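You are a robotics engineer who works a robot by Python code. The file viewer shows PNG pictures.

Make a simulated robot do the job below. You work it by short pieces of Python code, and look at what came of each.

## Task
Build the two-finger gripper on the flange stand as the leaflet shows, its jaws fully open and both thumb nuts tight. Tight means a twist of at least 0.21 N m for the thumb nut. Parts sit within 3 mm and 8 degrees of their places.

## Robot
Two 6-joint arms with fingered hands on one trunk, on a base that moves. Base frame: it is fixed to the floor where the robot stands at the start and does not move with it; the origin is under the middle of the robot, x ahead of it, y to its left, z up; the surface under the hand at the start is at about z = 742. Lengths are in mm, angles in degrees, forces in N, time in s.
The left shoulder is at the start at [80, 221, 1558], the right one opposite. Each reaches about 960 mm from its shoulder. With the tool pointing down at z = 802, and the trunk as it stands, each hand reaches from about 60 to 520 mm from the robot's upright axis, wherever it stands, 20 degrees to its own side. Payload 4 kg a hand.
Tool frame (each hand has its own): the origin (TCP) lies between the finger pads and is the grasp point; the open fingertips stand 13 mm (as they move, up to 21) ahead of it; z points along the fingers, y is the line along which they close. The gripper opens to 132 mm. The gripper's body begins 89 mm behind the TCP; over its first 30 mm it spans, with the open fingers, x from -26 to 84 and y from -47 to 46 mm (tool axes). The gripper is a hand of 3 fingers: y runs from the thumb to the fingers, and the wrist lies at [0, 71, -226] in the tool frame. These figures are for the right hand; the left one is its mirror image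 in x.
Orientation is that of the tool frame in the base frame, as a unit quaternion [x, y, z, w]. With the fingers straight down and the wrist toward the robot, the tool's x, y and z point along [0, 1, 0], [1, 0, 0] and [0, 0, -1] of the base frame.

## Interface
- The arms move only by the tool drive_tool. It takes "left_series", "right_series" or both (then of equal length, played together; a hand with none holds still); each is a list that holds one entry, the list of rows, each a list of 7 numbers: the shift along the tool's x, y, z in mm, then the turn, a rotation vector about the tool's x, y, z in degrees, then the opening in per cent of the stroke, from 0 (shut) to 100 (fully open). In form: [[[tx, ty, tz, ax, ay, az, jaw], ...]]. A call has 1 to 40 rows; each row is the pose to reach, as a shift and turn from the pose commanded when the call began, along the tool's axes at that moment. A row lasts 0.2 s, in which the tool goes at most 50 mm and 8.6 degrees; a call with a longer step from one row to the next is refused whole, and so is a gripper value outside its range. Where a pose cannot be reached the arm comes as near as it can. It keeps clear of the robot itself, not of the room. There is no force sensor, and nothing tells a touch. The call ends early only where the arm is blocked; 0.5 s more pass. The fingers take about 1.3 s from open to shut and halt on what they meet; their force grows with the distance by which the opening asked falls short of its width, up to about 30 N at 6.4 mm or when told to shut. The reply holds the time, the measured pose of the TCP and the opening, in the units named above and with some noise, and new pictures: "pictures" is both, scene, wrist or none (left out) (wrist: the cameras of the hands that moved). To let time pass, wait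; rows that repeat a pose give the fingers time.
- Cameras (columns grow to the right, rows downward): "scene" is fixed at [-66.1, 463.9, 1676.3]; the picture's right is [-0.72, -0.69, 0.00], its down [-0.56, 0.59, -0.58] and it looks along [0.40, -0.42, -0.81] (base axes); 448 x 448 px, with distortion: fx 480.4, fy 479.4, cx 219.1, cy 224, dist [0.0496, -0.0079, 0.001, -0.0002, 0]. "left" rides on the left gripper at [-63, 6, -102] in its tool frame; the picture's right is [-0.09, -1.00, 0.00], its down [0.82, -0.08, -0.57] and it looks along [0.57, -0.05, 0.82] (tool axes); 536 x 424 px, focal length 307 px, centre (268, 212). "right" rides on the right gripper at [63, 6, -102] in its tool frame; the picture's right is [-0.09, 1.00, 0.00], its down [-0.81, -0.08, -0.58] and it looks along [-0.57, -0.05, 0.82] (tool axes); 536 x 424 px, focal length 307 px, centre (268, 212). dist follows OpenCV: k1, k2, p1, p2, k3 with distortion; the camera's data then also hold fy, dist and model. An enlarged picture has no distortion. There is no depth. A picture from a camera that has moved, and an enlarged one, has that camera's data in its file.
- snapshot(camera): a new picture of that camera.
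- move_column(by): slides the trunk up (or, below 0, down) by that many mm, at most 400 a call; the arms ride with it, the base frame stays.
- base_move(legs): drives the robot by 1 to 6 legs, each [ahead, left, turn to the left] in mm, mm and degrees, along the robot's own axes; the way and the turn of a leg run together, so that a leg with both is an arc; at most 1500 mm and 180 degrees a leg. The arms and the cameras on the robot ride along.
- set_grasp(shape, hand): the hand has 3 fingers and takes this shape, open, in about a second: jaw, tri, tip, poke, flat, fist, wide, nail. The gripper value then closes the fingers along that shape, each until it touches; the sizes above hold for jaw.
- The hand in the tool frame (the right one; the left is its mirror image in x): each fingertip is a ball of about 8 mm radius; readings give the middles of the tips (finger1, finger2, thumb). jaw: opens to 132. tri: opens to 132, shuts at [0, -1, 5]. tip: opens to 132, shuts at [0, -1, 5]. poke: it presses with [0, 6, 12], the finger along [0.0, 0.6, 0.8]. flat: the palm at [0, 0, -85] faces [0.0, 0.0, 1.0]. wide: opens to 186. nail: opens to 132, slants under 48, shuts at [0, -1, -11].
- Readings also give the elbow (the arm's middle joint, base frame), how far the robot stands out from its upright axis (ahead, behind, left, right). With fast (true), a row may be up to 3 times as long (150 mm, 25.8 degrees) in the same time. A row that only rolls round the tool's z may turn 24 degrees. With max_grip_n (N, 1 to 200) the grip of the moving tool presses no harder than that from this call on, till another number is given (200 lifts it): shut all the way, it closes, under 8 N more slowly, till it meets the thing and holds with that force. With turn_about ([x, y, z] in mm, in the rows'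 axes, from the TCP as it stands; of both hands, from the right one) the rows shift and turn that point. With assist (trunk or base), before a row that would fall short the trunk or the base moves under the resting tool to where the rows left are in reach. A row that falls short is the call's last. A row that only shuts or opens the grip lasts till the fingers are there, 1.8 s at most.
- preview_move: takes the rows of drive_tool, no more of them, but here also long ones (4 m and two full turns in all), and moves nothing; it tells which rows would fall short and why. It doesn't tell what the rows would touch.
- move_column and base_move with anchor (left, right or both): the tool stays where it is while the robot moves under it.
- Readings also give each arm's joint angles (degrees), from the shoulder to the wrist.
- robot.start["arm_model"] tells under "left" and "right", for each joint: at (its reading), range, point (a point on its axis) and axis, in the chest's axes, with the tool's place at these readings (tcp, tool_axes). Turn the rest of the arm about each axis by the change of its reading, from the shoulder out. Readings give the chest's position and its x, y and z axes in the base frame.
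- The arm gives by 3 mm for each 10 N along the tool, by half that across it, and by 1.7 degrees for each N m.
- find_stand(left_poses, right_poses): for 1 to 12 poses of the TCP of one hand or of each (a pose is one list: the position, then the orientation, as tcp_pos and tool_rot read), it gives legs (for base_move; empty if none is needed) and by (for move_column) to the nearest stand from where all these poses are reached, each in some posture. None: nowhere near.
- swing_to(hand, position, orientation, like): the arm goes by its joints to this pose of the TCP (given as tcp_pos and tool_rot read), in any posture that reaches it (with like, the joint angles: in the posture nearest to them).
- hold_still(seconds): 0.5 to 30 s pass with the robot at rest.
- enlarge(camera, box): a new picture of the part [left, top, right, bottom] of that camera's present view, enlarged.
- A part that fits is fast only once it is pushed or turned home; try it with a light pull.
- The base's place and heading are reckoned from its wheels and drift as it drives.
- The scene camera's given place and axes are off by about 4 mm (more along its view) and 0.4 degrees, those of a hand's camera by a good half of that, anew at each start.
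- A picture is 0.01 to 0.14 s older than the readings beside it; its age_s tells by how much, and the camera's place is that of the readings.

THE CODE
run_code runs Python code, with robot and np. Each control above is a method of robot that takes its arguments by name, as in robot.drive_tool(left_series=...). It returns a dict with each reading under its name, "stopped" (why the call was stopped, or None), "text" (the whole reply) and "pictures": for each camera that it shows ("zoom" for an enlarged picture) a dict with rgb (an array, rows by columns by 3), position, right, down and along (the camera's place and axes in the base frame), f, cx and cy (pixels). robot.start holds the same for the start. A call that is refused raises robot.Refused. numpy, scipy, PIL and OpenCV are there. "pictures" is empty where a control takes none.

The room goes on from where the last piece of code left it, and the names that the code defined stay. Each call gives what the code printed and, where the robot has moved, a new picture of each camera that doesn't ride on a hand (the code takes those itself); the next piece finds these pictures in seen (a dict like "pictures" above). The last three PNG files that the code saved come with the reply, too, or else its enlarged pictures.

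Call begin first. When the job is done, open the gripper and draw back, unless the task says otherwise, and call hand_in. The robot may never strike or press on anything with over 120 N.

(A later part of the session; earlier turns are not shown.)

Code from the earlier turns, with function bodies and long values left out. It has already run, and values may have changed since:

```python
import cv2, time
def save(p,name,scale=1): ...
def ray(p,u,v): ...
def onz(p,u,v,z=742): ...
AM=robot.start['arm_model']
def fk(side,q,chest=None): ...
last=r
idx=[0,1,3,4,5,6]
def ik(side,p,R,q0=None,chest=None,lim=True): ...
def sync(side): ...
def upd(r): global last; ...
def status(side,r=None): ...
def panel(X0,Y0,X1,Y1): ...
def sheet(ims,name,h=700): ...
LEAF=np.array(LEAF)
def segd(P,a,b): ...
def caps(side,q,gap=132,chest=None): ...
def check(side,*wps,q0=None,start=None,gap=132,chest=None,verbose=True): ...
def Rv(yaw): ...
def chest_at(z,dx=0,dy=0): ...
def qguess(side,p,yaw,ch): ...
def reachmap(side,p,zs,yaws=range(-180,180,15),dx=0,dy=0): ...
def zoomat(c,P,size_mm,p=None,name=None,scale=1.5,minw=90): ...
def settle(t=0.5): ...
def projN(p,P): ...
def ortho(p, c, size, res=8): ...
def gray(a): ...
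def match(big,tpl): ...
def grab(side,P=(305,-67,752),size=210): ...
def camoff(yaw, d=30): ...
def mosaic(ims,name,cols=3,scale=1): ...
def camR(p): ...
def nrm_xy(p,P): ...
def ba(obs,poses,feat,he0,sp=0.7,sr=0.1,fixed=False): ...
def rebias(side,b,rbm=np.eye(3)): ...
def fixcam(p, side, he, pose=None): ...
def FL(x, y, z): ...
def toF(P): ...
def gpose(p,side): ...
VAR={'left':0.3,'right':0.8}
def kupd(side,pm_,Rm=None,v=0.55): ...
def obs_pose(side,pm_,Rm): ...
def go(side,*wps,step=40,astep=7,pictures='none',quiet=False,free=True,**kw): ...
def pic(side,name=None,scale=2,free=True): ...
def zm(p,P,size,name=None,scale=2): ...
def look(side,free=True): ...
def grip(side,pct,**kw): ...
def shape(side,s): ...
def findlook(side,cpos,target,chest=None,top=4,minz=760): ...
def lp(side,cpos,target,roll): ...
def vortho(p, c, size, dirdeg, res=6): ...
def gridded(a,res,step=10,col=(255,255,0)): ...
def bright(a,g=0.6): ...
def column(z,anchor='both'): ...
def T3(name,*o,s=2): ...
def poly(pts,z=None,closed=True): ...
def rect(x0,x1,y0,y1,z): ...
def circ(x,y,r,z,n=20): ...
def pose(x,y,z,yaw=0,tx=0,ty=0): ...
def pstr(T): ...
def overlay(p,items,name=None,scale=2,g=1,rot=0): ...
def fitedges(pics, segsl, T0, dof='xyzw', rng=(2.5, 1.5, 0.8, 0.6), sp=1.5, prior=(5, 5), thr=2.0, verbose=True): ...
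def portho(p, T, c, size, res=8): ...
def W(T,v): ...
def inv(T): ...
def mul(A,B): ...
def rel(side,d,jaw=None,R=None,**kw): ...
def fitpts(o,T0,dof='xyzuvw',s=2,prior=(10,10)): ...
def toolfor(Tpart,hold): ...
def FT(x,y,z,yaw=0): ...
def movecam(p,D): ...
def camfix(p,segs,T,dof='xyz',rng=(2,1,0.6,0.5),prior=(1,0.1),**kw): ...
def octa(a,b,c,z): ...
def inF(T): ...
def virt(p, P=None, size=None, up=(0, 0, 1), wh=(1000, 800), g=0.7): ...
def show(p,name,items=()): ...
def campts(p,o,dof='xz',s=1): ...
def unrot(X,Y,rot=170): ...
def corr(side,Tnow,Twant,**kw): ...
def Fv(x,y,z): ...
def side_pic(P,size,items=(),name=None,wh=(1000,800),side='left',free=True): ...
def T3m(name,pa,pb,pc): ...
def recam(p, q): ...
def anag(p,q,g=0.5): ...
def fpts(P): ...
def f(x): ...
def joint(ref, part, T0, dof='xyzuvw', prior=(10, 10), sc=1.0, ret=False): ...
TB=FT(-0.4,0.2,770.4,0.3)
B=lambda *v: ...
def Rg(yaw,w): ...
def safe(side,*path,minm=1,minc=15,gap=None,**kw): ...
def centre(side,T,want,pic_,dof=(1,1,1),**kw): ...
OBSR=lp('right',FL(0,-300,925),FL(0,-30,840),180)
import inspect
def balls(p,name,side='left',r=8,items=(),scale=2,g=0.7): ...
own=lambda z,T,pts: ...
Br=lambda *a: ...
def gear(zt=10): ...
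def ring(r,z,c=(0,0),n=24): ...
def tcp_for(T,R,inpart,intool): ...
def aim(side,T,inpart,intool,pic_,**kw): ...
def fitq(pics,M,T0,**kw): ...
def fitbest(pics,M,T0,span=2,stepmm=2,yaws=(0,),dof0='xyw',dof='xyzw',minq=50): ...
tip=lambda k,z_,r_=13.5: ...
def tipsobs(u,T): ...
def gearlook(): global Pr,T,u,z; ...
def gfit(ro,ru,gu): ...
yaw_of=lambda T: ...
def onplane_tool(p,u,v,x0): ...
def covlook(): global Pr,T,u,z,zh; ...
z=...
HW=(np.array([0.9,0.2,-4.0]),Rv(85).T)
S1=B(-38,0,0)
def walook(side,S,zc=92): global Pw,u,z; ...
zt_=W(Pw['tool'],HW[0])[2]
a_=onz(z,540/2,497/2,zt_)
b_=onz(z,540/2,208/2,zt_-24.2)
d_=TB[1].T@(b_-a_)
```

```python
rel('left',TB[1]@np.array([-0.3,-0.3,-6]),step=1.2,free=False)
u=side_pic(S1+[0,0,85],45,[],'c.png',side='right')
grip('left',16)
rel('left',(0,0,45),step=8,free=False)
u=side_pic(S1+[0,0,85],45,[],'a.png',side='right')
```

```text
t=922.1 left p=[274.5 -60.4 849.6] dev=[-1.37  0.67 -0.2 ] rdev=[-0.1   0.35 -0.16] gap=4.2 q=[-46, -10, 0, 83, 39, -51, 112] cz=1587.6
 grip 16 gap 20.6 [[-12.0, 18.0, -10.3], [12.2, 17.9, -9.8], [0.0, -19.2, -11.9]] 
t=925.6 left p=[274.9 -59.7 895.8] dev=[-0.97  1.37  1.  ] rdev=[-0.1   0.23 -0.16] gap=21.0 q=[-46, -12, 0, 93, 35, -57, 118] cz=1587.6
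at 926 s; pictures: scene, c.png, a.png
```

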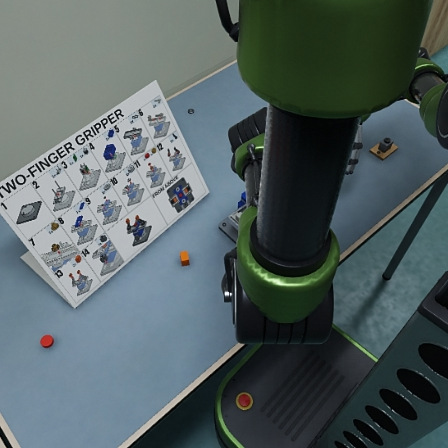

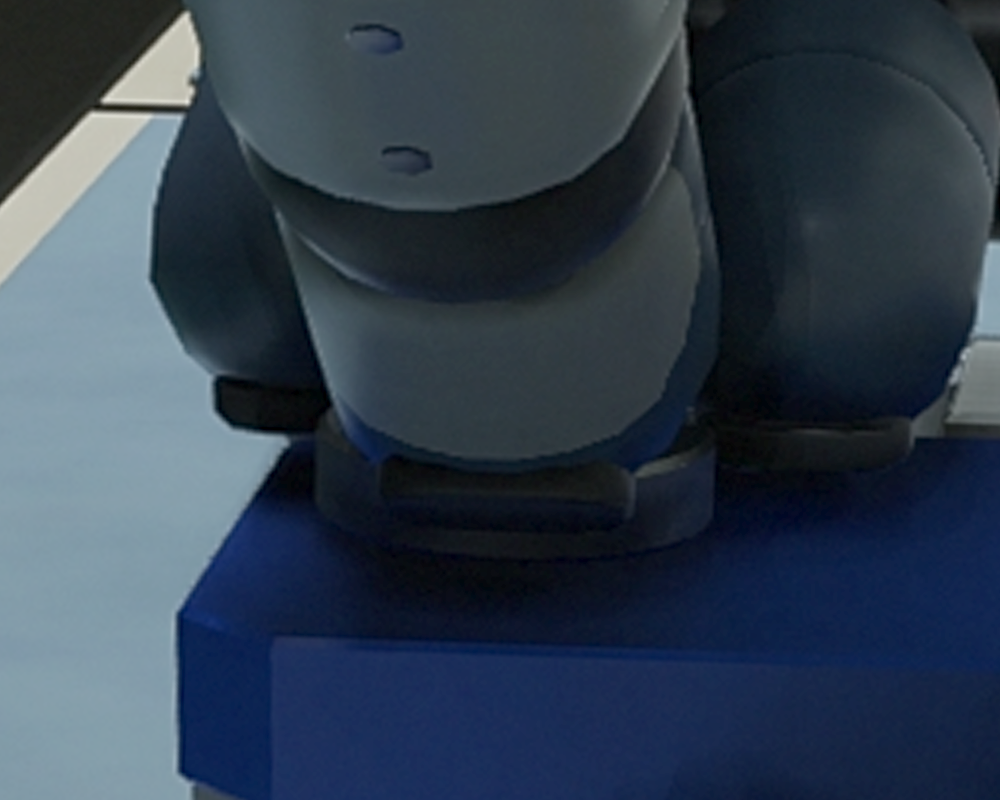

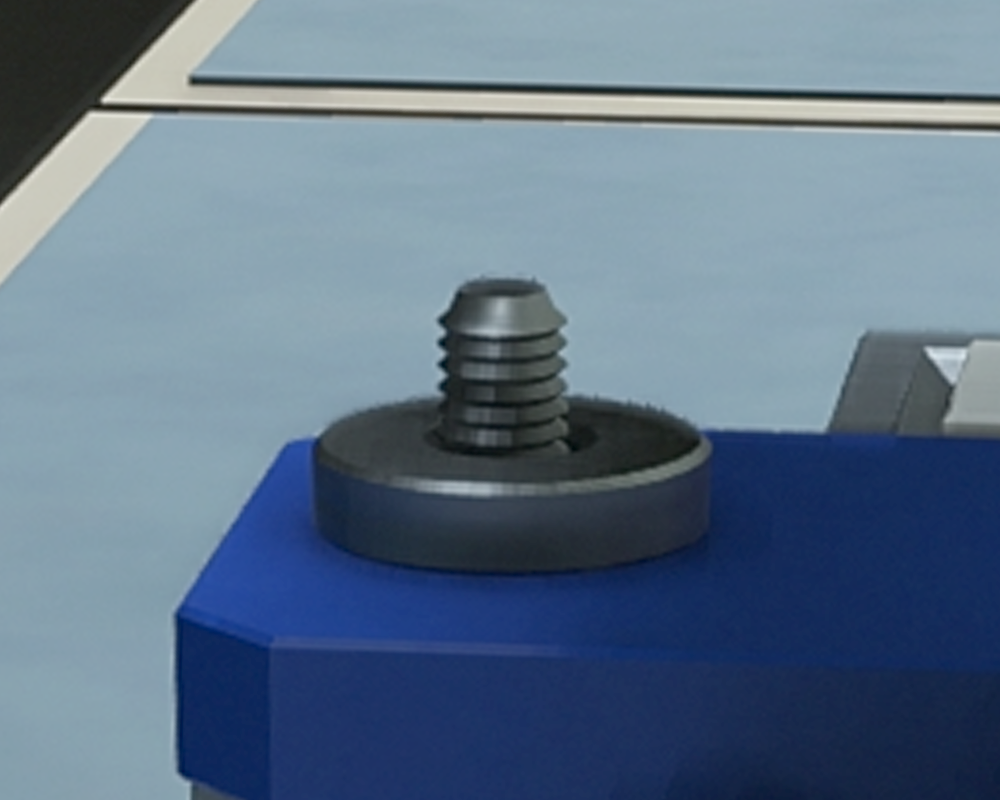

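```python
print({k:v for k,v in last.items() if 'stands' in k or 'base' in k or 'trunk' in k or 'elbow' in k})
for dx_ in (100,150,200,250):
    print('dx',dx_)
    print(' nut2 L'); reachmap('left',np.array([791,279,762.]),[1585,1500,1420,1340],dx=dx_)
    print(' bushing L'); reachmap('left',np.array([752,64,762.]),[1585,1500,1420,1340],dx=dx_)
    print(' bushing R'); reachmap('right',np.array([752,64,762.]),[1585,1500,1420,1340],dx=dx_)
    print(' washer2 R'); reachmap('right',np.array([726,-247,742.]),[1585,1500,1420,1340],dx=dx_)
```

```text
{'left_elbow': [54.3, 248.4, 1209.2], 'right_elbow': [22.8, -151.7, 1216.7], 'trunk travel left (down, up)': [-840.0, 0.0], 'stands out': [383.0, 290.0, 325.0, 443.0]}
dx 100
 nut2 L
  z1585: |                        |
  z1500: |                        |
  z1420: |jLLL                 LLL|
  z1340: |jLLLLLL           LLLLLL|
 bushing L
  z1585: |                        |
  z1500: |                        |
  z1420: |LLLL               LLLLj|
  z1340: |LLLLLLL         LLLLLLLj|
 bushing R
  z1585: |                        |
  z1500: |                        |
  z1420: | LjL                    |
  z1340: |LLjLLLL              LLL|
 washer2 R
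  z1585: |                        |
  z1500: |jO                     O|
  z1420: |jOOOOOO           OOOOOO|
  z1340: |jOOOOOOOOOO  OOOOOOOOOOO|
dx 150
 nut2 L
  z1585: |                        |
  z1500: |LLL                    L|
  z1420: |jLLLLLL           OLLLLL|
  z1340: |jLLLLLLLLLO    LLLLLLLLL|
 bushing L
  z1585: |                        |
  z1500: |LLL                 LLLj|
  z1420: |LLLLLLL         LLLLLLLj|
  z1340: |LLLLLLLLjjjjjjLLLLLLLLLj|
 bushing R
  z1585: |                        |
  z1500: |                        |
  z1420: |LLjLLLL               LL|
  z1340: |LLjLLLLLLL         LLLLL|
 washer2 R
  z1585: |                        |
  z1500: |jOOOO              OOOOO|
  z1420: |jOOOOOOOOO    OOOOOOOOOO|
  z1340: |jOOOOOOOOjjjjjjjOOOOOOOO|
dx 200
 nut2 L
  z1585: |                        |
  z1500: |LLLLLO              OLLL|
  z1420: |jLLLLLLLLOO    OOLLLLLLL|
  z1340: |jLLLLLLLLjjjjjjjjLLLLLLL|
 bushing L
  z1585: |                        |
  z1500: |LLLLL            OLLLLLj|
  z1420: |LLLLLLLLLOOOOOLLLLLLLLLj|
  z1340: |LLLLLLLjjjjjjjjLLLLLLLLj|
 bushing R
  z1585: |                        |
  z1500: |LLjLLL                 L|
  z1420: |LLjLLLLLLO         LLLLL|
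  z1340: |LLjLLLLLLLLLjjjjjLLLLLLL|
 washer2 R
  z1585: |                        |
  z1500: |jOOOOOOO        OOOOOOOO|
  z1420: |jOOOOOOOOOOjjjOOOOOOOOOO|
  z1340: |jOOOOOOOjjjjjjjjjOOOOOOO|
dx 250
 nut2 L
  z1585: |OOO                    O|
  z1500: |LLLLLLOOO        OOLLLLL|
  z1420: |LLLLLLLLLLLjjjjLLLLLLLLL|
  z1340: |jjLLLLLLjjjjjjjjjjLLLLLL|
 bushing L
  z1585: |LL                  OLLL|
  z1500: |LLLLLLLO      OOOLLLLLLL|
  z1420: |LLLLLLLLLjjjjjLLLLLLLLLj|
  z1340: |LLLLLLjjjjjjjjjjLLLLLLLj|
 bushing R
  z1585: |                        |
  z1500: |LLjLLLLO             LLL|
  z1420: |LLjLLLLLLLLOOO  OLLLLLLL|
  z1340: |LLjLLLLLLLLjjjjjjjjLLLLL|
 washer2 R
  z1585: |OOOO                OOOO|
  z1500: |jOOOOOOOOOOOOOOOOOOOOOOO|
  z1420: |jOOOOOOOOjjjjjjOOOOOOOOO|
  z1340: |jOOOOOOOjjjjjjjjjOOOOOOO|
at 926 s; pictures: none, as the robot has not moved
```

```python
pA=look('left'); save(pA,'a.png',2)
safe('left',((300,60,915),Rv(85)),((320,200,900),Rv(95)))
pB=look('left'); save(pB,'b.png',2)
save(pic('scene'),'c.png',2)
```

```text
t=928.8 left p=[320.2 199.7 900.1] dev=[ 0.2 -0.3  0.1] rdev=[-0.12  0.11 -0.3 ] gap=21.2 q=[12, -20, 0, 100, 40, -87, 78] cz=1586.9
at 929 s; pictures: scene, a.png, b.png, c.png
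```

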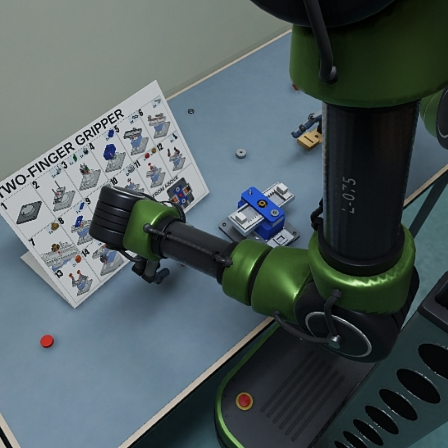

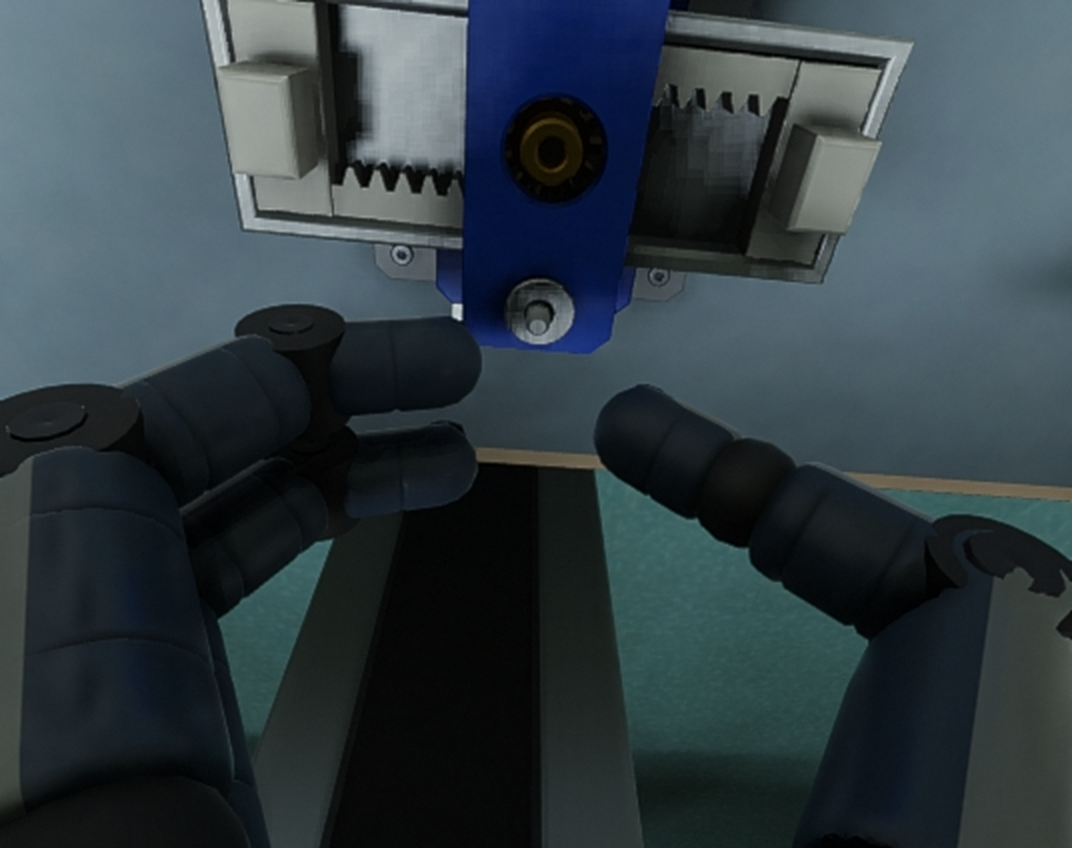

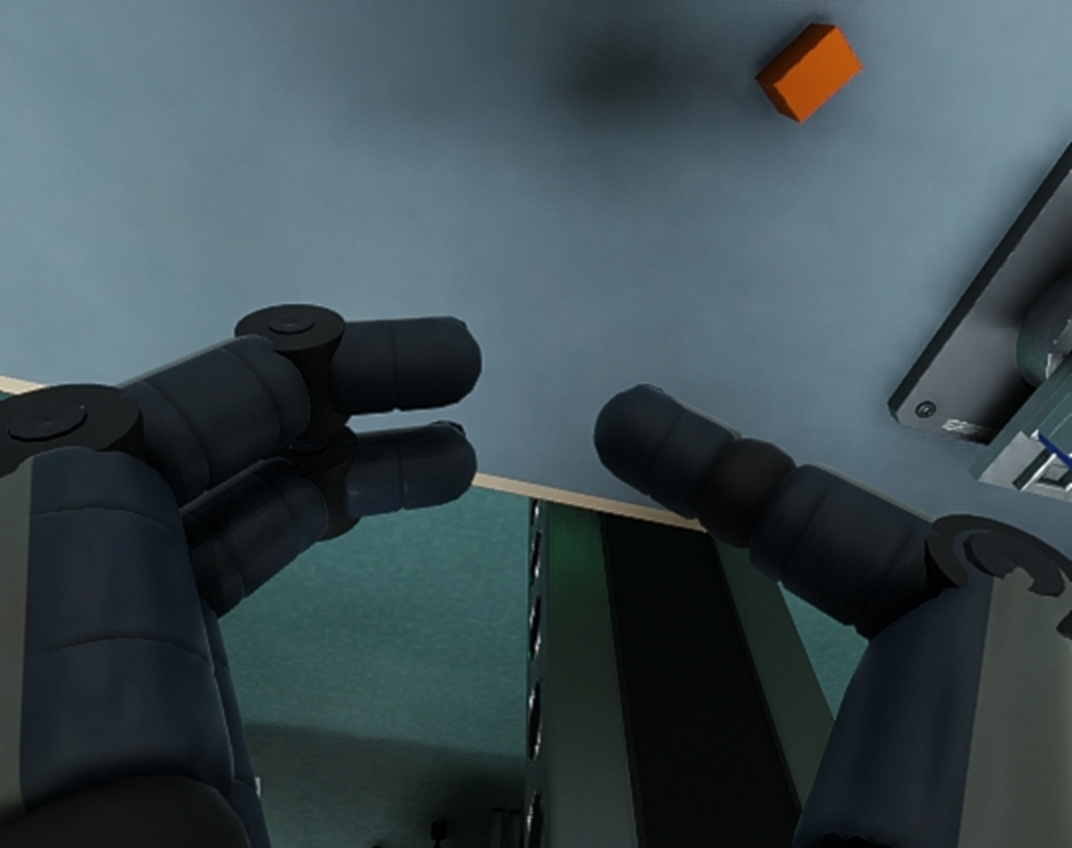

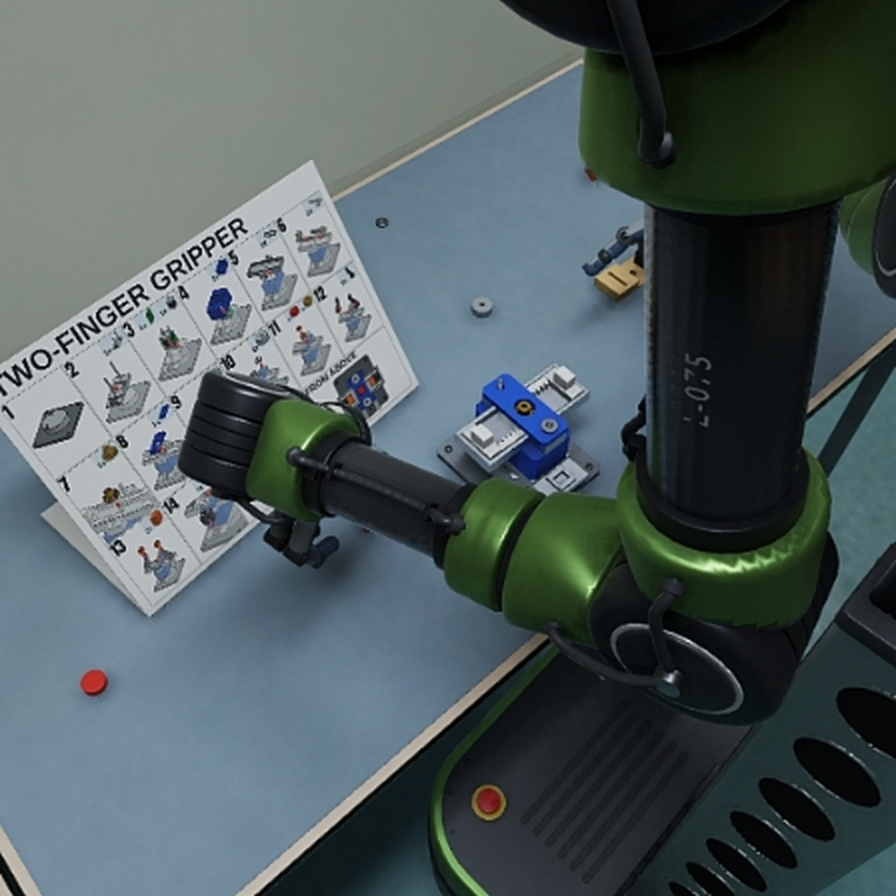

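```python
def vline(p1,uv1,p2,uv2):
    o1,d1=ray(p1,uv1[0]/2,uv1[1]/2); o2,d2=ray(p2,uv2[0]/2,uv2[1]/2)
    t=np.linalg.solve(np.array([d1[:2],-d2[:2]]).T,(o2-o1)[:2]); return o1+t[0]*d1,(o2+t[1]*d2)[2]
print('black left',vline(pA,(362,680),pB,(622,680))); print('black right',vline(pA,(531,680),pB,(762,680)))
print('col left',vline(pA,(283,680),pB,(547,680))); print('col right',vline(pA,(622,680),pB,(820,680)))
print('table edge',onz(pA,540/2,468/2,741),onz(pB,540/2,499/2,741))
ps=pic('scene'); print('far edge',onz(ps,450/2,130/2,741),onz(ps,560/2,70/2,741)); print('wall line',onz(ps,450/2,115/2,741))
print(LEAF.min(0),LEAF.max(0),LEAF.shape)
```

```text
black left (array([-58.68,  62.21, 746.24]), np.float64(710.0442419431681))
black right (array([-49.29, -57.6 , 752.11]), np.float64(702.7559706268546))
col left (array([-69.45, 122.91, 739.49]), np.float64(710.0008599203586))
col right (array([ -64.05, -122.98,  742.82]), np.float64(686.4124031398883))
table edge [130.89 -62.67 741.  ] [152.86 168.58 741.  ]
far edge [ 804.24 -474.06  741.  ] [ 781.01 -714.03  741.  ]
wall line [ 830.22 -501.64  741.  ]
[464.8 -76.6 742. ] [ 668.2  352.4 1012. ] (736, 3)
at 929 s; pictures: none, as the robot has not moved
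```

```python
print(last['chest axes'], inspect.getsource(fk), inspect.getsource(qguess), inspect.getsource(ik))
def wallc(C):
    return min(min((874+22+0.093*(p_[1]-279))-p_[0] for p_ in (a,b))-r_ for a,b,r_ in C)
def search(side,P_,dxs,dys,czs,yaws,gap=50,top=8):
    rg=np.array(AM[side]['range']); out=[]
    for dy in dys:
        for dx in dxs:
            dxx=dx+0.093*dy
            for cz in czs:
                ch=chest_at(cz,dxx,dy)
                for yw_ in yaws:
                    q0=qguess(side,P_,yw_,ch); q0[6]=(q0[6]+180)%360-180
                    q,e=ik(side,P_,Rv(yw_),q0,ch,lim=False); q[6]=(q[6]+180)%360-180
                    if e>0.5: continue
                    m=np.minimum(q-rg[:,0],rg[:,1]-q)[idx].min()
                    if m<3: continue
                    C=caps(side,q,gap,ch); c=min(segd(LEAF,a,b)-r_ for a,b,r_ in C); w_=wallc(C)
                    out.append((round(min(c,w_)),round(c),round(w_),round(m),round(dxx),dy,cz,yw_,np.round(q).astype(int).tolist()))
    out.sort(reverse=True)
    for o in out[:top]: print('  ',o)
    return out
t_=time.time()
print('nut2 L'); o1=search('left',np.array([791,279,762.]),[150],[0,150],[1460,1420,1380,1340,1300],range(-180,180,15))
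print('bush L'); o2=search('left',np.array([752,64,762.]),[150],[-150,0],[1460,1420,1380,1340],range(-180,180,15))
print('bush R'); o3=search('right',np.array([752,64,762.]),[150],[0,150],[1420,1380,1340,1300],range(-180,180,15))
print(time.time()-t_)
```

```text
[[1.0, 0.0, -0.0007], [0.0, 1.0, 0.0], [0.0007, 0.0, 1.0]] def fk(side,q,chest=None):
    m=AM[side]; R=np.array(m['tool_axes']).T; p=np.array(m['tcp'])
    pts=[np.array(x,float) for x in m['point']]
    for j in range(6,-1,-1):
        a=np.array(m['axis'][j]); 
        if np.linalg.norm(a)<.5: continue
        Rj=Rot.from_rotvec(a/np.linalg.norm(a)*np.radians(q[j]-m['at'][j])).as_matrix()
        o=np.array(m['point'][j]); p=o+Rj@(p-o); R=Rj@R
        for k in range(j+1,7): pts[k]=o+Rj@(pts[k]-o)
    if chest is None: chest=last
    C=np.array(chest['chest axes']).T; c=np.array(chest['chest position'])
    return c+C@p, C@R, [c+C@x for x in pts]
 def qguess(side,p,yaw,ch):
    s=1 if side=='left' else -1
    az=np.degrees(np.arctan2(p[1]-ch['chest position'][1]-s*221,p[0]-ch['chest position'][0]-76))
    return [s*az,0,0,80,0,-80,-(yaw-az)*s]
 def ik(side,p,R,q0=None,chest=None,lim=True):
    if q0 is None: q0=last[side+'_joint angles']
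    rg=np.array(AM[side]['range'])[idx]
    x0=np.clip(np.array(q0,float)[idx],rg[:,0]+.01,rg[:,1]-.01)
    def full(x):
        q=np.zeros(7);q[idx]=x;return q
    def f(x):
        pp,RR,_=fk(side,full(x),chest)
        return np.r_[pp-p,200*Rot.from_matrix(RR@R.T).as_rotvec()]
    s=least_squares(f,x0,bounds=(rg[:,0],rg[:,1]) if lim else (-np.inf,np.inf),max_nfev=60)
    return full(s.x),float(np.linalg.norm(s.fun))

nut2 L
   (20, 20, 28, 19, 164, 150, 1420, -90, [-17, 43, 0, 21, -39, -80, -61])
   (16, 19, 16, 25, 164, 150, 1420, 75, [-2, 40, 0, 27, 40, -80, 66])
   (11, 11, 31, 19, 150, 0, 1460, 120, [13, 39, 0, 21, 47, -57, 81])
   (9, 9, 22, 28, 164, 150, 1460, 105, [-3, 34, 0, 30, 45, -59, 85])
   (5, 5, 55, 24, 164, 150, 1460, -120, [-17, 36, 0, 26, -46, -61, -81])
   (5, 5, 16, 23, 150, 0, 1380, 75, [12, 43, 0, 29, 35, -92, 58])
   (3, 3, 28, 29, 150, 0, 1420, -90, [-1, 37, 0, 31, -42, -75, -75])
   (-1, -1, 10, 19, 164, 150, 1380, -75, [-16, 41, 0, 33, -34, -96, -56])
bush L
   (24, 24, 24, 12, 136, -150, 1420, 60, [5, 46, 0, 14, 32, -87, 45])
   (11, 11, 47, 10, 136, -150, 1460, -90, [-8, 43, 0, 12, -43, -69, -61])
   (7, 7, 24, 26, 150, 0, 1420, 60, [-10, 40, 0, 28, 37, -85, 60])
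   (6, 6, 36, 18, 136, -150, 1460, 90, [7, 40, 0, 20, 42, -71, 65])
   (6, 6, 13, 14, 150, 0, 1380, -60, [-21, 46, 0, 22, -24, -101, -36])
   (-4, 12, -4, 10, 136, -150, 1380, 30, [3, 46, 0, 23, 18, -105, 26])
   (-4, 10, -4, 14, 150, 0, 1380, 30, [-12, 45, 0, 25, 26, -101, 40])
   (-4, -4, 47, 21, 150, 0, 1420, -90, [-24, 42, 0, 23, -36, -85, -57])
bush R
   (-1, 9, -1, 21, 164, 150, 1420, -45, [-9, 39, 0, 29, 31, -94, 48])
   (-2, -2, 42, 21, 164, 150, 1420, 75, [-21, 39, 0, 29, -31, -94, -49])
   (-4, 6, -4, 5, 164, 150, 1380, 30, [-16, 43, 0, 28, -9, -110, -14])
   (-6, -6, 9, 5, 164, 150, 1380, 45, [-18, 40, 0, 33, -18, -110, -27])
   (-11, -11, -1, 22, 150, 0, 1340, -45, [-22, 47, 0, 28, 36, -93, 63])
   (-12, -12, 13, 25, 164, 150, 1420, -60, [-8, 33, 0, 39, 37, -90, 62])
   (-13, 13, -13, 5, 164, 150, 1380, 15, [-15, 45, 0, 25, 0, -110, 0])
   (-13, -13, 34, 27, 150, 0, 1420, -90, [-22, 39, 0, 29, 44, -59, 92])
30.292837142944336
at 929 s; pictures: none, as the robot has not moved
```

```python
def feas(side,P_,R_,cz,dx=150,gap=50,q0=None):
    rg=np.array(AM[side]['range']); ch=chest_at(cz,dx-0*last['chest position'][0],0); yw_=np.degrees(np.arctan2(R_[1,1],R_[0,1]))
    if q0 is None: q0=qguess(side,P_,yw_,ch); q0[6]=(q0[6]+180)%360-180
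    q,e=ik(side,np.array(P_,float),R_,q0,ch,lim=False); q[6]=(q[6]+180)%360-180
    if e>0.5: return None
    m=np.minimum(q-rg[:,0],rg[:,1]-q)[idx].min(); C=caps(side,q,gap,ch)
    return round(m),round(min(segd(LEAF,a,b)-r_ for a,b,r_ in C)),round(wallc(C))
for nm,xy,yws in [('bush',(752,64),(60,75,90)),('nut',(791,279),(105,120))]:
  for yw_ in yws:
    print(nm,yw_)
    for z_ in (762,800,860,920,980,1060):
        print('  z',z_,[(cz,feas('left',(*xy,z_),Rv(yw_),cz)) for cz in (1420,1450,1480,1520,1585)])
for P_ in [(450,250,1070),(550,200,1070),(650,150,1070)]:
    print(P_,[(yw_,feas('left',P_,Rv(yw_),1585)) for yw_ in (75,90,105,120)])
```

```text
bush 60
  z 762 [(1420, (26, 7, 24)), (1450, None), (1480, None), (1520, None), (1585, None)]
  z 800 [(1420, (21, 9, 24)), (1450, (28, 32, 24)), (1480, None), (1520, None), (1585, None)]
  z 860 [(1420, (12, 32, 24)), (1450, (16, 48, 24)), (1480, (21, 66, 24)), (1520, (24, 86, 24)), (1585, None)]
  z 920 [(1420, (4, 61, 24)), (1450, (7, 77, 24)), (1480, (12, 87, 24)), (1520, (18, 87, 24)), (1585, (19, 87, 24))]
  z 980 [(1420, (-3, 89, 24)), (1450, (0, 95, 24)), (1480, (4, 95, 24)), (1520, (9, 95, 24)), (1585, (18, 95, 24))]
  z 1060 [(1420, (-11, 115, 24)), (1450, (-8, 115, 24)), (1480, (-5, 115, 24)), (1520, (-1, 115, 24)), (1585, (7, 115, 24))]
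bush 75
  z 762 [(1420, (35, -17, 35)), (1450, (18, 15, 35)), (1480, None), (1520, None), (1585, None)]
  z 800 [(1420, (28, -5, 35)), (1450, (33, 13, 35)), (1480, (26, 36, 35)), (1520, None), (1585, None)]
  z 860 [(1420, (19, 24, 35)), (1450, (23, 39, 35)), (1480, (28, 53, 35)), (1520, (35, 74, 35)), (1585, None)]
  z 920 [(1420, (12, 57, 35)), (1450, (15, 71, 35)), (1480, (19, 84, 35)), (1520, (25, 87, 35)), (1585, (35, 87, 35))]
  z 980 [(1420, (5, 86, 35)), (1450, (8, 101, 35)), (1480, (12, 103, 35)), (1520, (16, 103, 35)), (1585, (25, 103, 35))]
  z 1060 [(1420, (-3, 115, 35)), (1450, (0, 122, 35)), (1480, (3, 122, 35)), (1520, (7, 122, 35)), (1585, (15, 122, 35))]
bush 90
  z 762 [(1420, (42, -32, 36)), (1450, (34, -13, 36)), (1480, None), (1520, None), (1585, None)]
  z 800 [(1420, (36, -15, 36)), (1450, (40, -1, 36)), (1480, (38, 15, 36)), (1520, None), (1585, None)]
  z 860 [(1420, (27, 19, 36)), (1450, (31, 31, 36)), (1480, (36, 43, 36)), (1520, (42, 60, 36)), (1585, None)]
  z 920 [(1420, (20, 54, 36)), (1450, (23, 66, 36)), (1480, (27, 79, 36)), (1520, (33, 87, 36)), (1585, (43, 87, 36))]
  z 980 [(1420, (13, 85, 36)), (1450, (16, 99, 36)), (1480, (20, 103, 36)), (1520, (25, 103, 36)), (1585, (33, 103, 36))]
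  z 1060 [(1420, (4, 115, 36)), (1450, (7, 123, 36)), (1480, (11, 123, 36)), (1520, (15, 123, 36)), (1585, (23, 123, 36))]
nut 105
  z 762 [(1420, (32, -6, 22)), (1450, None), (1480, None), (1520, None), (1585, None)]
  z 800 [(1420, (34, 1, 22)), (1450, (36, 21, 22)), (1480, (10, 58, 22)), (1520, None), (1585, None)]
  z 860 [(1420, (25, 28, 22)), (1450, (29, 43, 22)), (1480, (34, 59, 22)), (1520, (31, 83, 22)), (1585, None)]
  z 920 [(1420, (17, 59, 22)), (1450, (21, 73, 22)), (1480, (25, 88, 22)), (1520, (31, 107, 22)), (1585, (28, 133, 22))]
  z 980 [(1420, (10, 87, 22)), (1450, (14, 103, 22)), (1480, (17, 118, 22)), (1520, (22, 138, 22)), (1585, (31, 144, 22))]
  z 1060 [(1420, (2, 116, 22)), (1450, (5, 134, 22)), (1480, (8, 152, 22)), (1520, (13, 158, 22)), (1585, (20, 158, 22))]
nut 120
  z 762 [(1420, (42, -25, 31)), (1450, (28, -2, 31)), (1480, None), (1520, None), (1585, None)]
  z 800 [(1420, (42, -10, 31)), (1450, (45, 6, 31)), (1480, (33, 25, 31)), (1520, None), (1585, None)]
  z 860 [(1420, (33, 22, 31)), (1450, (37, 35, 31)), (1480, (42, 48, 31)), (1520, (41, 67, 31)), (1585, None)]
  z 920 [(1420, (25, 55, 31)), (1450, (29, 68, 31)), (1480, (33, 81, 31)), (1520, (38, 98, 31)), (1585, (39, 124, 31))]
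  z 980 [(1420, (18, 85, 31)), (1450, (22, 100, 31)), (1480, (25, 115, 31)), (1520, (30, 132, 31)), (1585, (39, 132, 31))]
  z 1060 [(1420, (9, 115, 31)), (1450, (13, 133, 31)), (1480, (16, 150, 31)), (1520, (20, 150, 31)), (1585, (28, 150, 31))]
(450, 250, 1070) [(75, (-13, 139, 354)), (90, (-5, 147, 355)), (105, (5, 151, 360)), (120, (14, 144, 369))]
(550, 200, 1070) [(75, (-5, 57, 249)), (90, (4, 63, 250)), (105, (13, 68, 255)), (120, (23, 63, 265))]
(650, 150, 1070) [(75, (2, 52, 145)), (90, (10, 47, 146)), (105, (19, 43, 151)), (120, (28, 39, 160))]
at 929 s; pictures: none, as the robot has not moved
```

```python
safe('left',((320,260,1000),Rv(120)),((320,280,1080),Rv(130)))
shape('left','jaw'); grip('left',45,max_grip_n=200)
safe('right',(OBSR[0]+[20,-30,30],OBSR[1]),((400,-330,920),Rv(-130)))
ch0=np.array(last['chest position'])
r=upd(robot.base_move(legs=[[150,0,0]])); print(r['text'][:1500]); settle()
for s_ in ('left','right'): sync(s_); VAR[s_]=2; status(s_)
```

```text
t=931.1 left p=[ 318.4  278.  1081.7] dev=[-1.6 -2.   1.7] rdev=[-0.32 -0.12  0.24] gap=21.2 q=[30, -23, 0, 133, 40, -99, 110] cz=1586.9
jaw 128.9 [[-12.3, 70.4, 5.5], [11.5, 69.7, 6.6], [-0.4, -73.9, 4.0]]
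 grip 45 gap 56.2 [[-12.1, 36.2, 5.1], [11.9, 36.1, 4.4], [-0.2, -36.9, 3.9]] 
t=936.7 right p=[ 402.6 -330.4  920.4] dev=[ 2.6 -0.4  0.4] rdev=[-0.08 -0.22  0.01] gap=131.9 q=[31, -9, 0, 94, 40, -80, 94] cz=1586.9
time: 938.7
left_tcp_pos: [471.5, 279.9, 1080.3]
left_tool_rot: [-0.344, 0.939, -0.001, -0.001]
left_finger_gap: 59.5
left_shape: jaw
left_fingertips: [[-12.4, 37.1, 5.1], [11.5, 37.3, 5.0], [0.7, -38.9, 4.3]]
left_joint angles: [30.1, -23.1, 0.0, 132.8, 40.1, -98.8, 110.3]
left_elbow: [135.8, 162.2, 1225.1]
right_tcp_pos: [554.8, -328.7, 919.5]
right_tool_rot: [0.94, -0.34, 0.0, -0.001]
right_finger_gap: 131.9
right_shape: jaw
right_fingertips: [[12.4, 73.9, 4.9], [-11.8, 74.1, 5.6], [0.2, -74.7, 3.5]]
right_joint angles: [30.8, -8.7, 0.0, 94.3, 40.2, -80.5, 94.1]
right_elbow: [215.2, -208.1, 1211.2]
trunk travel left (down, up): [-840.0, 0.0]
robot x, y, heading: [151.5, 4.0, 0.0]
stands out: [473.0, 290.0, 397.0, 451.0]
chest position: [156.0, 1.4, 1587.5]
chest axes: [[1.0, 0.0024, -0.0026], [-0.0024, 1.0, 0.0002], [0.0026, -0.0002, 1.0]]
t=939.2 left p=[ 469.3  280.3 1080.4] dev=[0. 0. 0.] rdev=[0. 0. 0.] gap=59.5 q=[30, -23, 0, 133, 40, -99, 110] cz=1585.9
t=939.2 right p=[ 552.7 -327.1  920.2] dev=[0. 0. 0.] rdev=[0. 0. 0.] gap=131.9 q=[31, -9, 0, 94, 40, -80, 94] cz=1585.9
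at 939 s; pictures: scene
```

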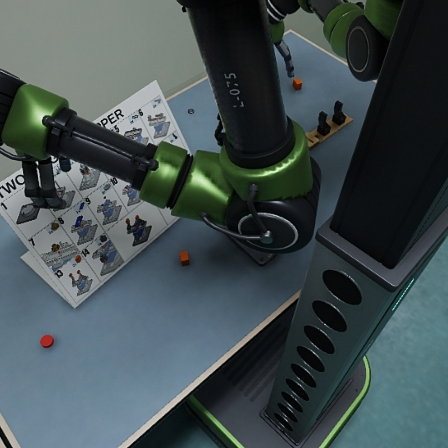

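```python
safe('left',((650,150,1075),Rv(110)),((745,70,1040),Rv(88)),((752,64,950),Rv(80)),step=30)
Pl=look('left'); overlay(Pl,[([(LEAF[i],LEAF[i]+[0,0.8,0]) for i in range(len(LEAF))],pose(0,0,0))],'a.png')
z1=zm(Pl,np.array([752,64,750.]),70,'b.png')
```

```text
t=943.2 left p=[751.4  62.6 951.1] dev=[-0.6 -1.4  1.1] rdev=[-0.11  0.01  0.13] gap=59.4 q=[-10, 28, 0, 53, 41, -83, 83] cz=1587.6
at 944 s; pictures: scene, a.png, b.png
```

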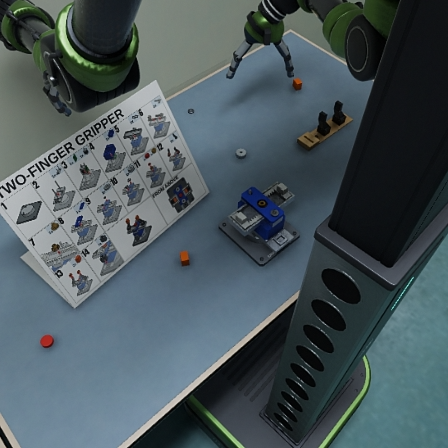

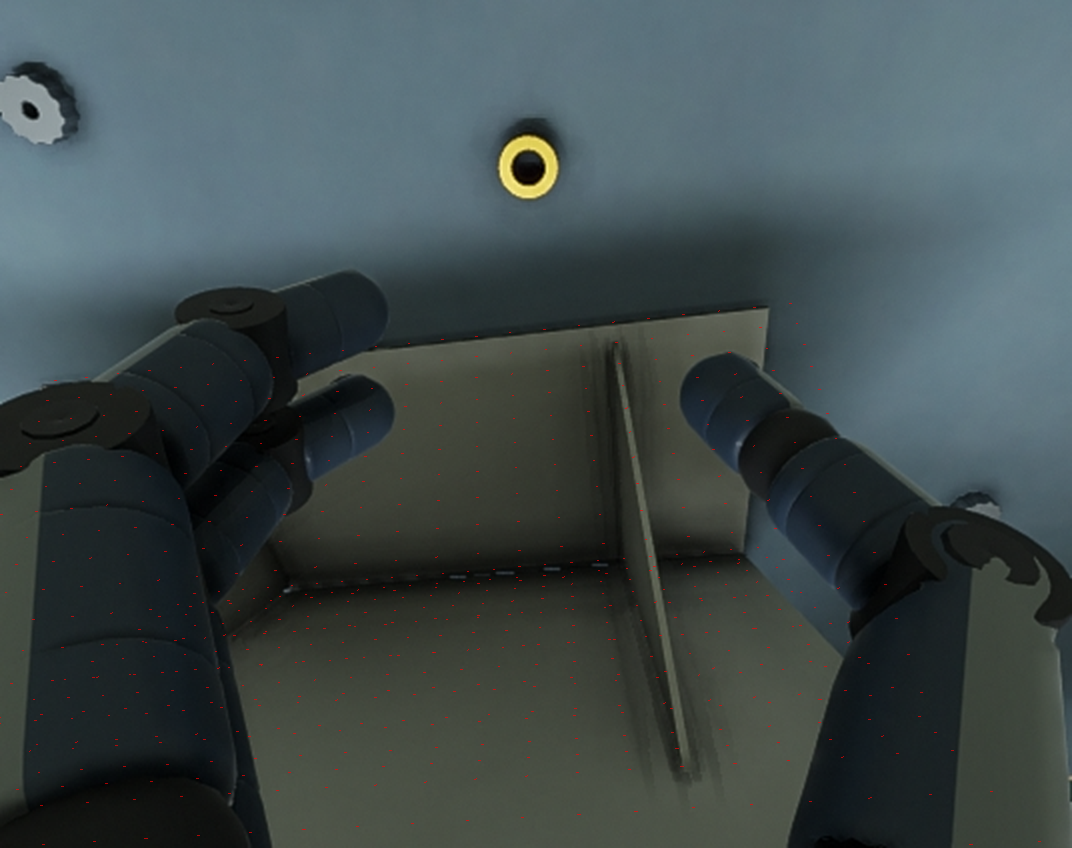

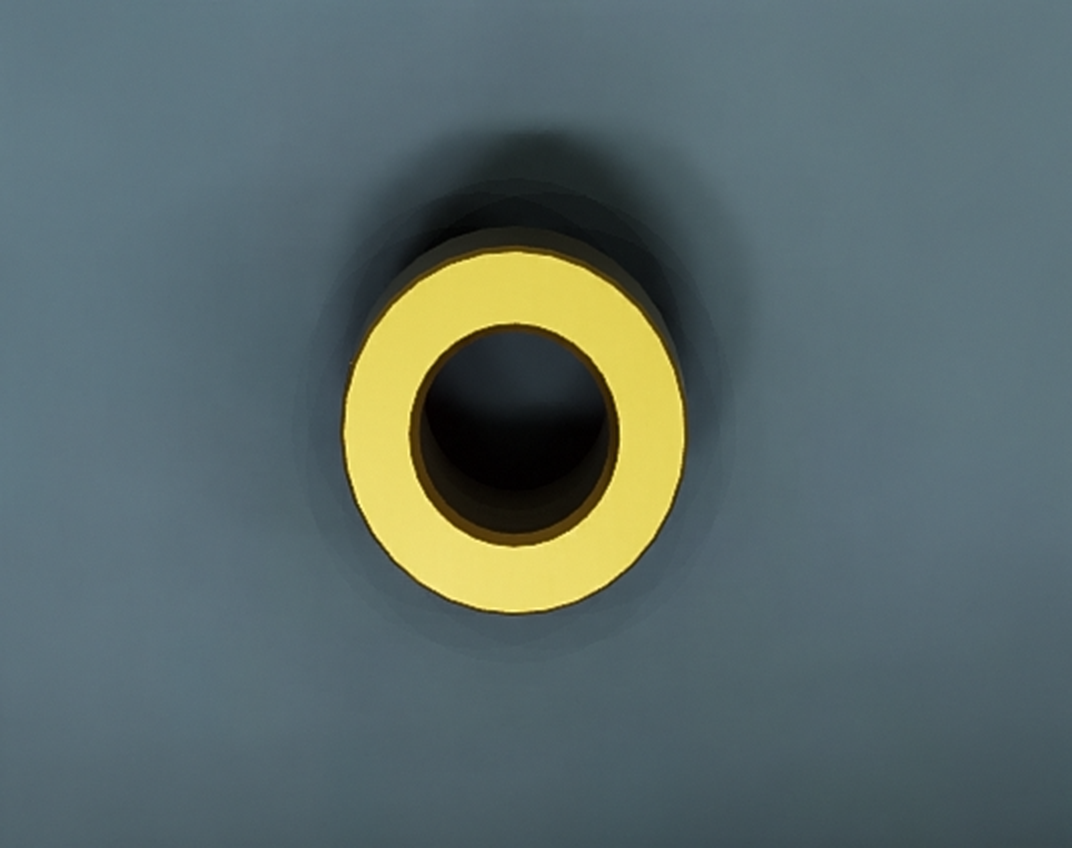

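```python
c_=onz(z1,514/2,434/2,758); print(c_)
column(1490)
safe('left',((c_[0],c_[1],870),Rv(75)),step=20)
column(1445)
safe('left',((c_[0]+10,c_[1],815),Rv(73)),step=15,minc=8)
Pl=look('left'); z2=zm(Pl,np.array([c_[0],c_[1],752.]),60,'b.png')
```

```text
[753.18  65.71 758.  ]
column [155.1, 0.4, 1490.9] None []
t=946.1 left p=[752.   63.  949.9] dev=[-0.37  0.19 -0.19] rdev=[-0.07  0.02  0.09] gap=59.4 q=[-10, 25, 0, 72, 40, -96, 95] cz=1491.2
t=946.1 right p=[ 554.7 -328.2  920.8] dev=[ 2.  -1.1  0.6] rdev=[-0.04 -0.11 -0.11] gap=131.9 q=[31, -10, 0, 111, 40, -93, 104] cz=1491.2
t=947.4 left p=[756.3  66.2 870.6] dev=[3.12 0.49 0.6 ] rdev=[0.24 0.08 0.18] gap=59.4 q=[-10, 29, 0, 54, 40, -88, 81] cz=1491.2
column [154.0, -0.1, 1444.7] None []
t=949.2 left p=[756.2  66.3 870.6] dev=[3.02 0.59 0.6 ] rdev=[ 0.23 -0.03  0.18] gap=59.4 q=[-9, 27, 0, 64, 40, -94, 87] cz=1444.8
t=949.2 right p=[ 553.2 -329.1  920.6] dev=[-1.33 -0.99 -0.15] rdev=[-0.03 -0.09 -0.09] gap=131.9 q=[31, -8, 0, 118, 40, -99, 109] cz=1444.8
t=950.6 left p=[760.6  65.4 814.5] dev=[-2.58 -0.31 -0.5 ] rdev=[0.   0.   0.09] gap=59.4 q=[-9, 31, 0, 48, 40, -87, 77] cz=1443.3
at 951 s; pictures: scene, b.png
```

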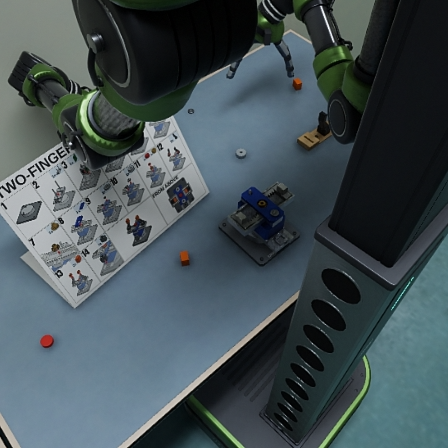

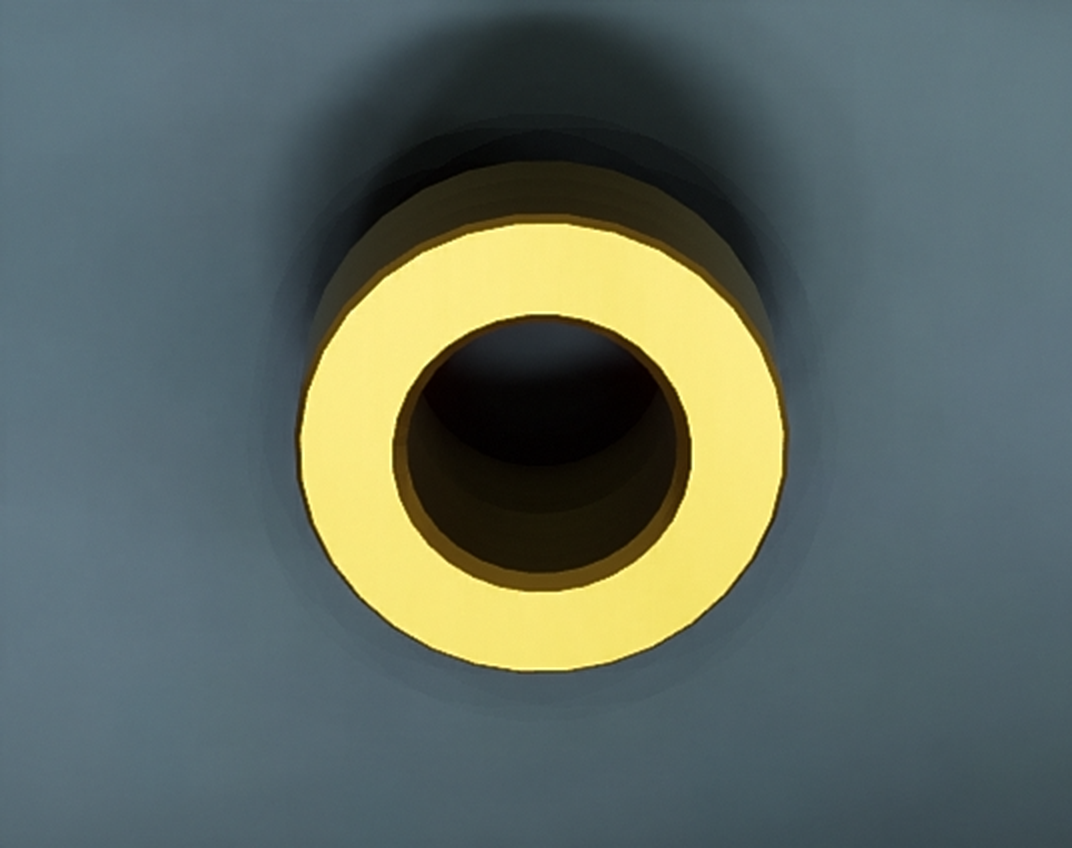

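```python
c_=T3('top',(z1,514,434),(z2,542,452))
for zt_ in (c_[2],757,759):
    print(zt_,'OD',np.linalg.norm(onz(z2,296/2,440/2,zt_-.4)-onz(z2,789/2,440/2,zt_-.4)),'flat',np.linalg.norm(onz(z2,301/2,444/2,zt_)-onz(z2,784/2,444/2,zt_)),'bore ch',np.linalg.norm(onz(z2,393/2,452/2,zt_)-onz(z2,691/2,452/2,zt_)),
      'OD1',np.linalg.norm(onz(z1,341/2,434/2,zt_-.4)-onz(z1,687/2,434/2,zt_-.4)), onz(z2,542/2,452/2,zt_))
# heights from the near and far walls
o_,d_=ray(z2,542/2,161/2); cc_=onz(z2,542/2,452/2,c_[2]); h_=(o_-cc_)[:2]; h_/=np.linalg.norm(h_)
def height(uv,rr):
    o_,d_=ray(z2,uv[0]/2,uv[1]/2); t=(rr-(o_-cc_)[:2]@h_)/(d_[:2]@h_); return (o_+t*d_)[2]-c_[2]
print('collar bottom',height((542,161),13),'bore bottom',height((542,466),-7.3),'bore step',height((542,513),-7.3))
```

```text
top [752.38  65.74 754.32] [0.06, 0.06]
754.3154381198597 OD 27.393666960104472 flat 26.793115207327595 bore ch 16.55664080014839 OD1 27.027371738790535 [752.36  65.68 754.32]
757 OD 26.942587416183876 flat 26.35083955471683 bore ch 16.283339280027853 OD1 26.784551626286838 [753.56  65.46 757.  ]
759 OD 26.60653292084325 flat 26.02134396299101 bore ch 16.079729505082955 OD1 26.60365051590451 [754.45  65.3  759.  ]
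collar bottom -9.953097094264876 bore bottom -14.064359290040215 bore step -7.546354333122508
at 951 s; pictures: none, as the robot has not moved
```

```python
M_bu=ring(13.2,0,n=32)+ring(8.15,0,n=24)
TU=pose(753.6,65.5,757.3,0); Ru=Rg(72,28)
safe('left',(tcp_for(TU,Ru,(0,0,-4.5),(-0.9,2,4.5+12)),Ru,31),step=12,minc=3)
Pl=look('left'); z=zm(Pl,TU[0],70); T=fitbest([z],M_bu,TU,dof0='xy',dof='xyz',minq=40); print(W(inv(Pl['tool']),W(T,(0,0,-4.5))))
balls(z,'b.png','left',items=[(M_bu,T)],g=0.6)
print(check('left',(tcp_for(TU,Ru,(0,0,-4.5),(-0.9,2,4.5)),Ru),gap=40))
Pr=look('right'); save(Pr,'c.png',2); zz=zoomat('scene',np.array([640,100,1020.]),450,None,'a.png',2)
```

```text
t=952.4 left p=[751.5  63.5 769.9] dev=[-0.41  0.29  0.7 ] rdev=[ 0.12  0.02 -0.08] gap=38.3 q=[-11, 33, 0, 37, 38, -79, 72] cz=1443.4
best [753.9   65.24 757.2 ] yaw 0.00 tilt(x,y) -0.00,0.00 100.0
[-1.07  1.73 16.48]
  wp [752.07  63.7  757.21] q [-11, 39, 0, 25, 39, -73, 67] margin 23 leaf 7 err 0.0
[(np.float64(22.515167322605894), np.float64(6.9405379356231265), 7.807147732985257e-13)]
at 953 s; pictures: scene, b.png, c.png, a.png
```

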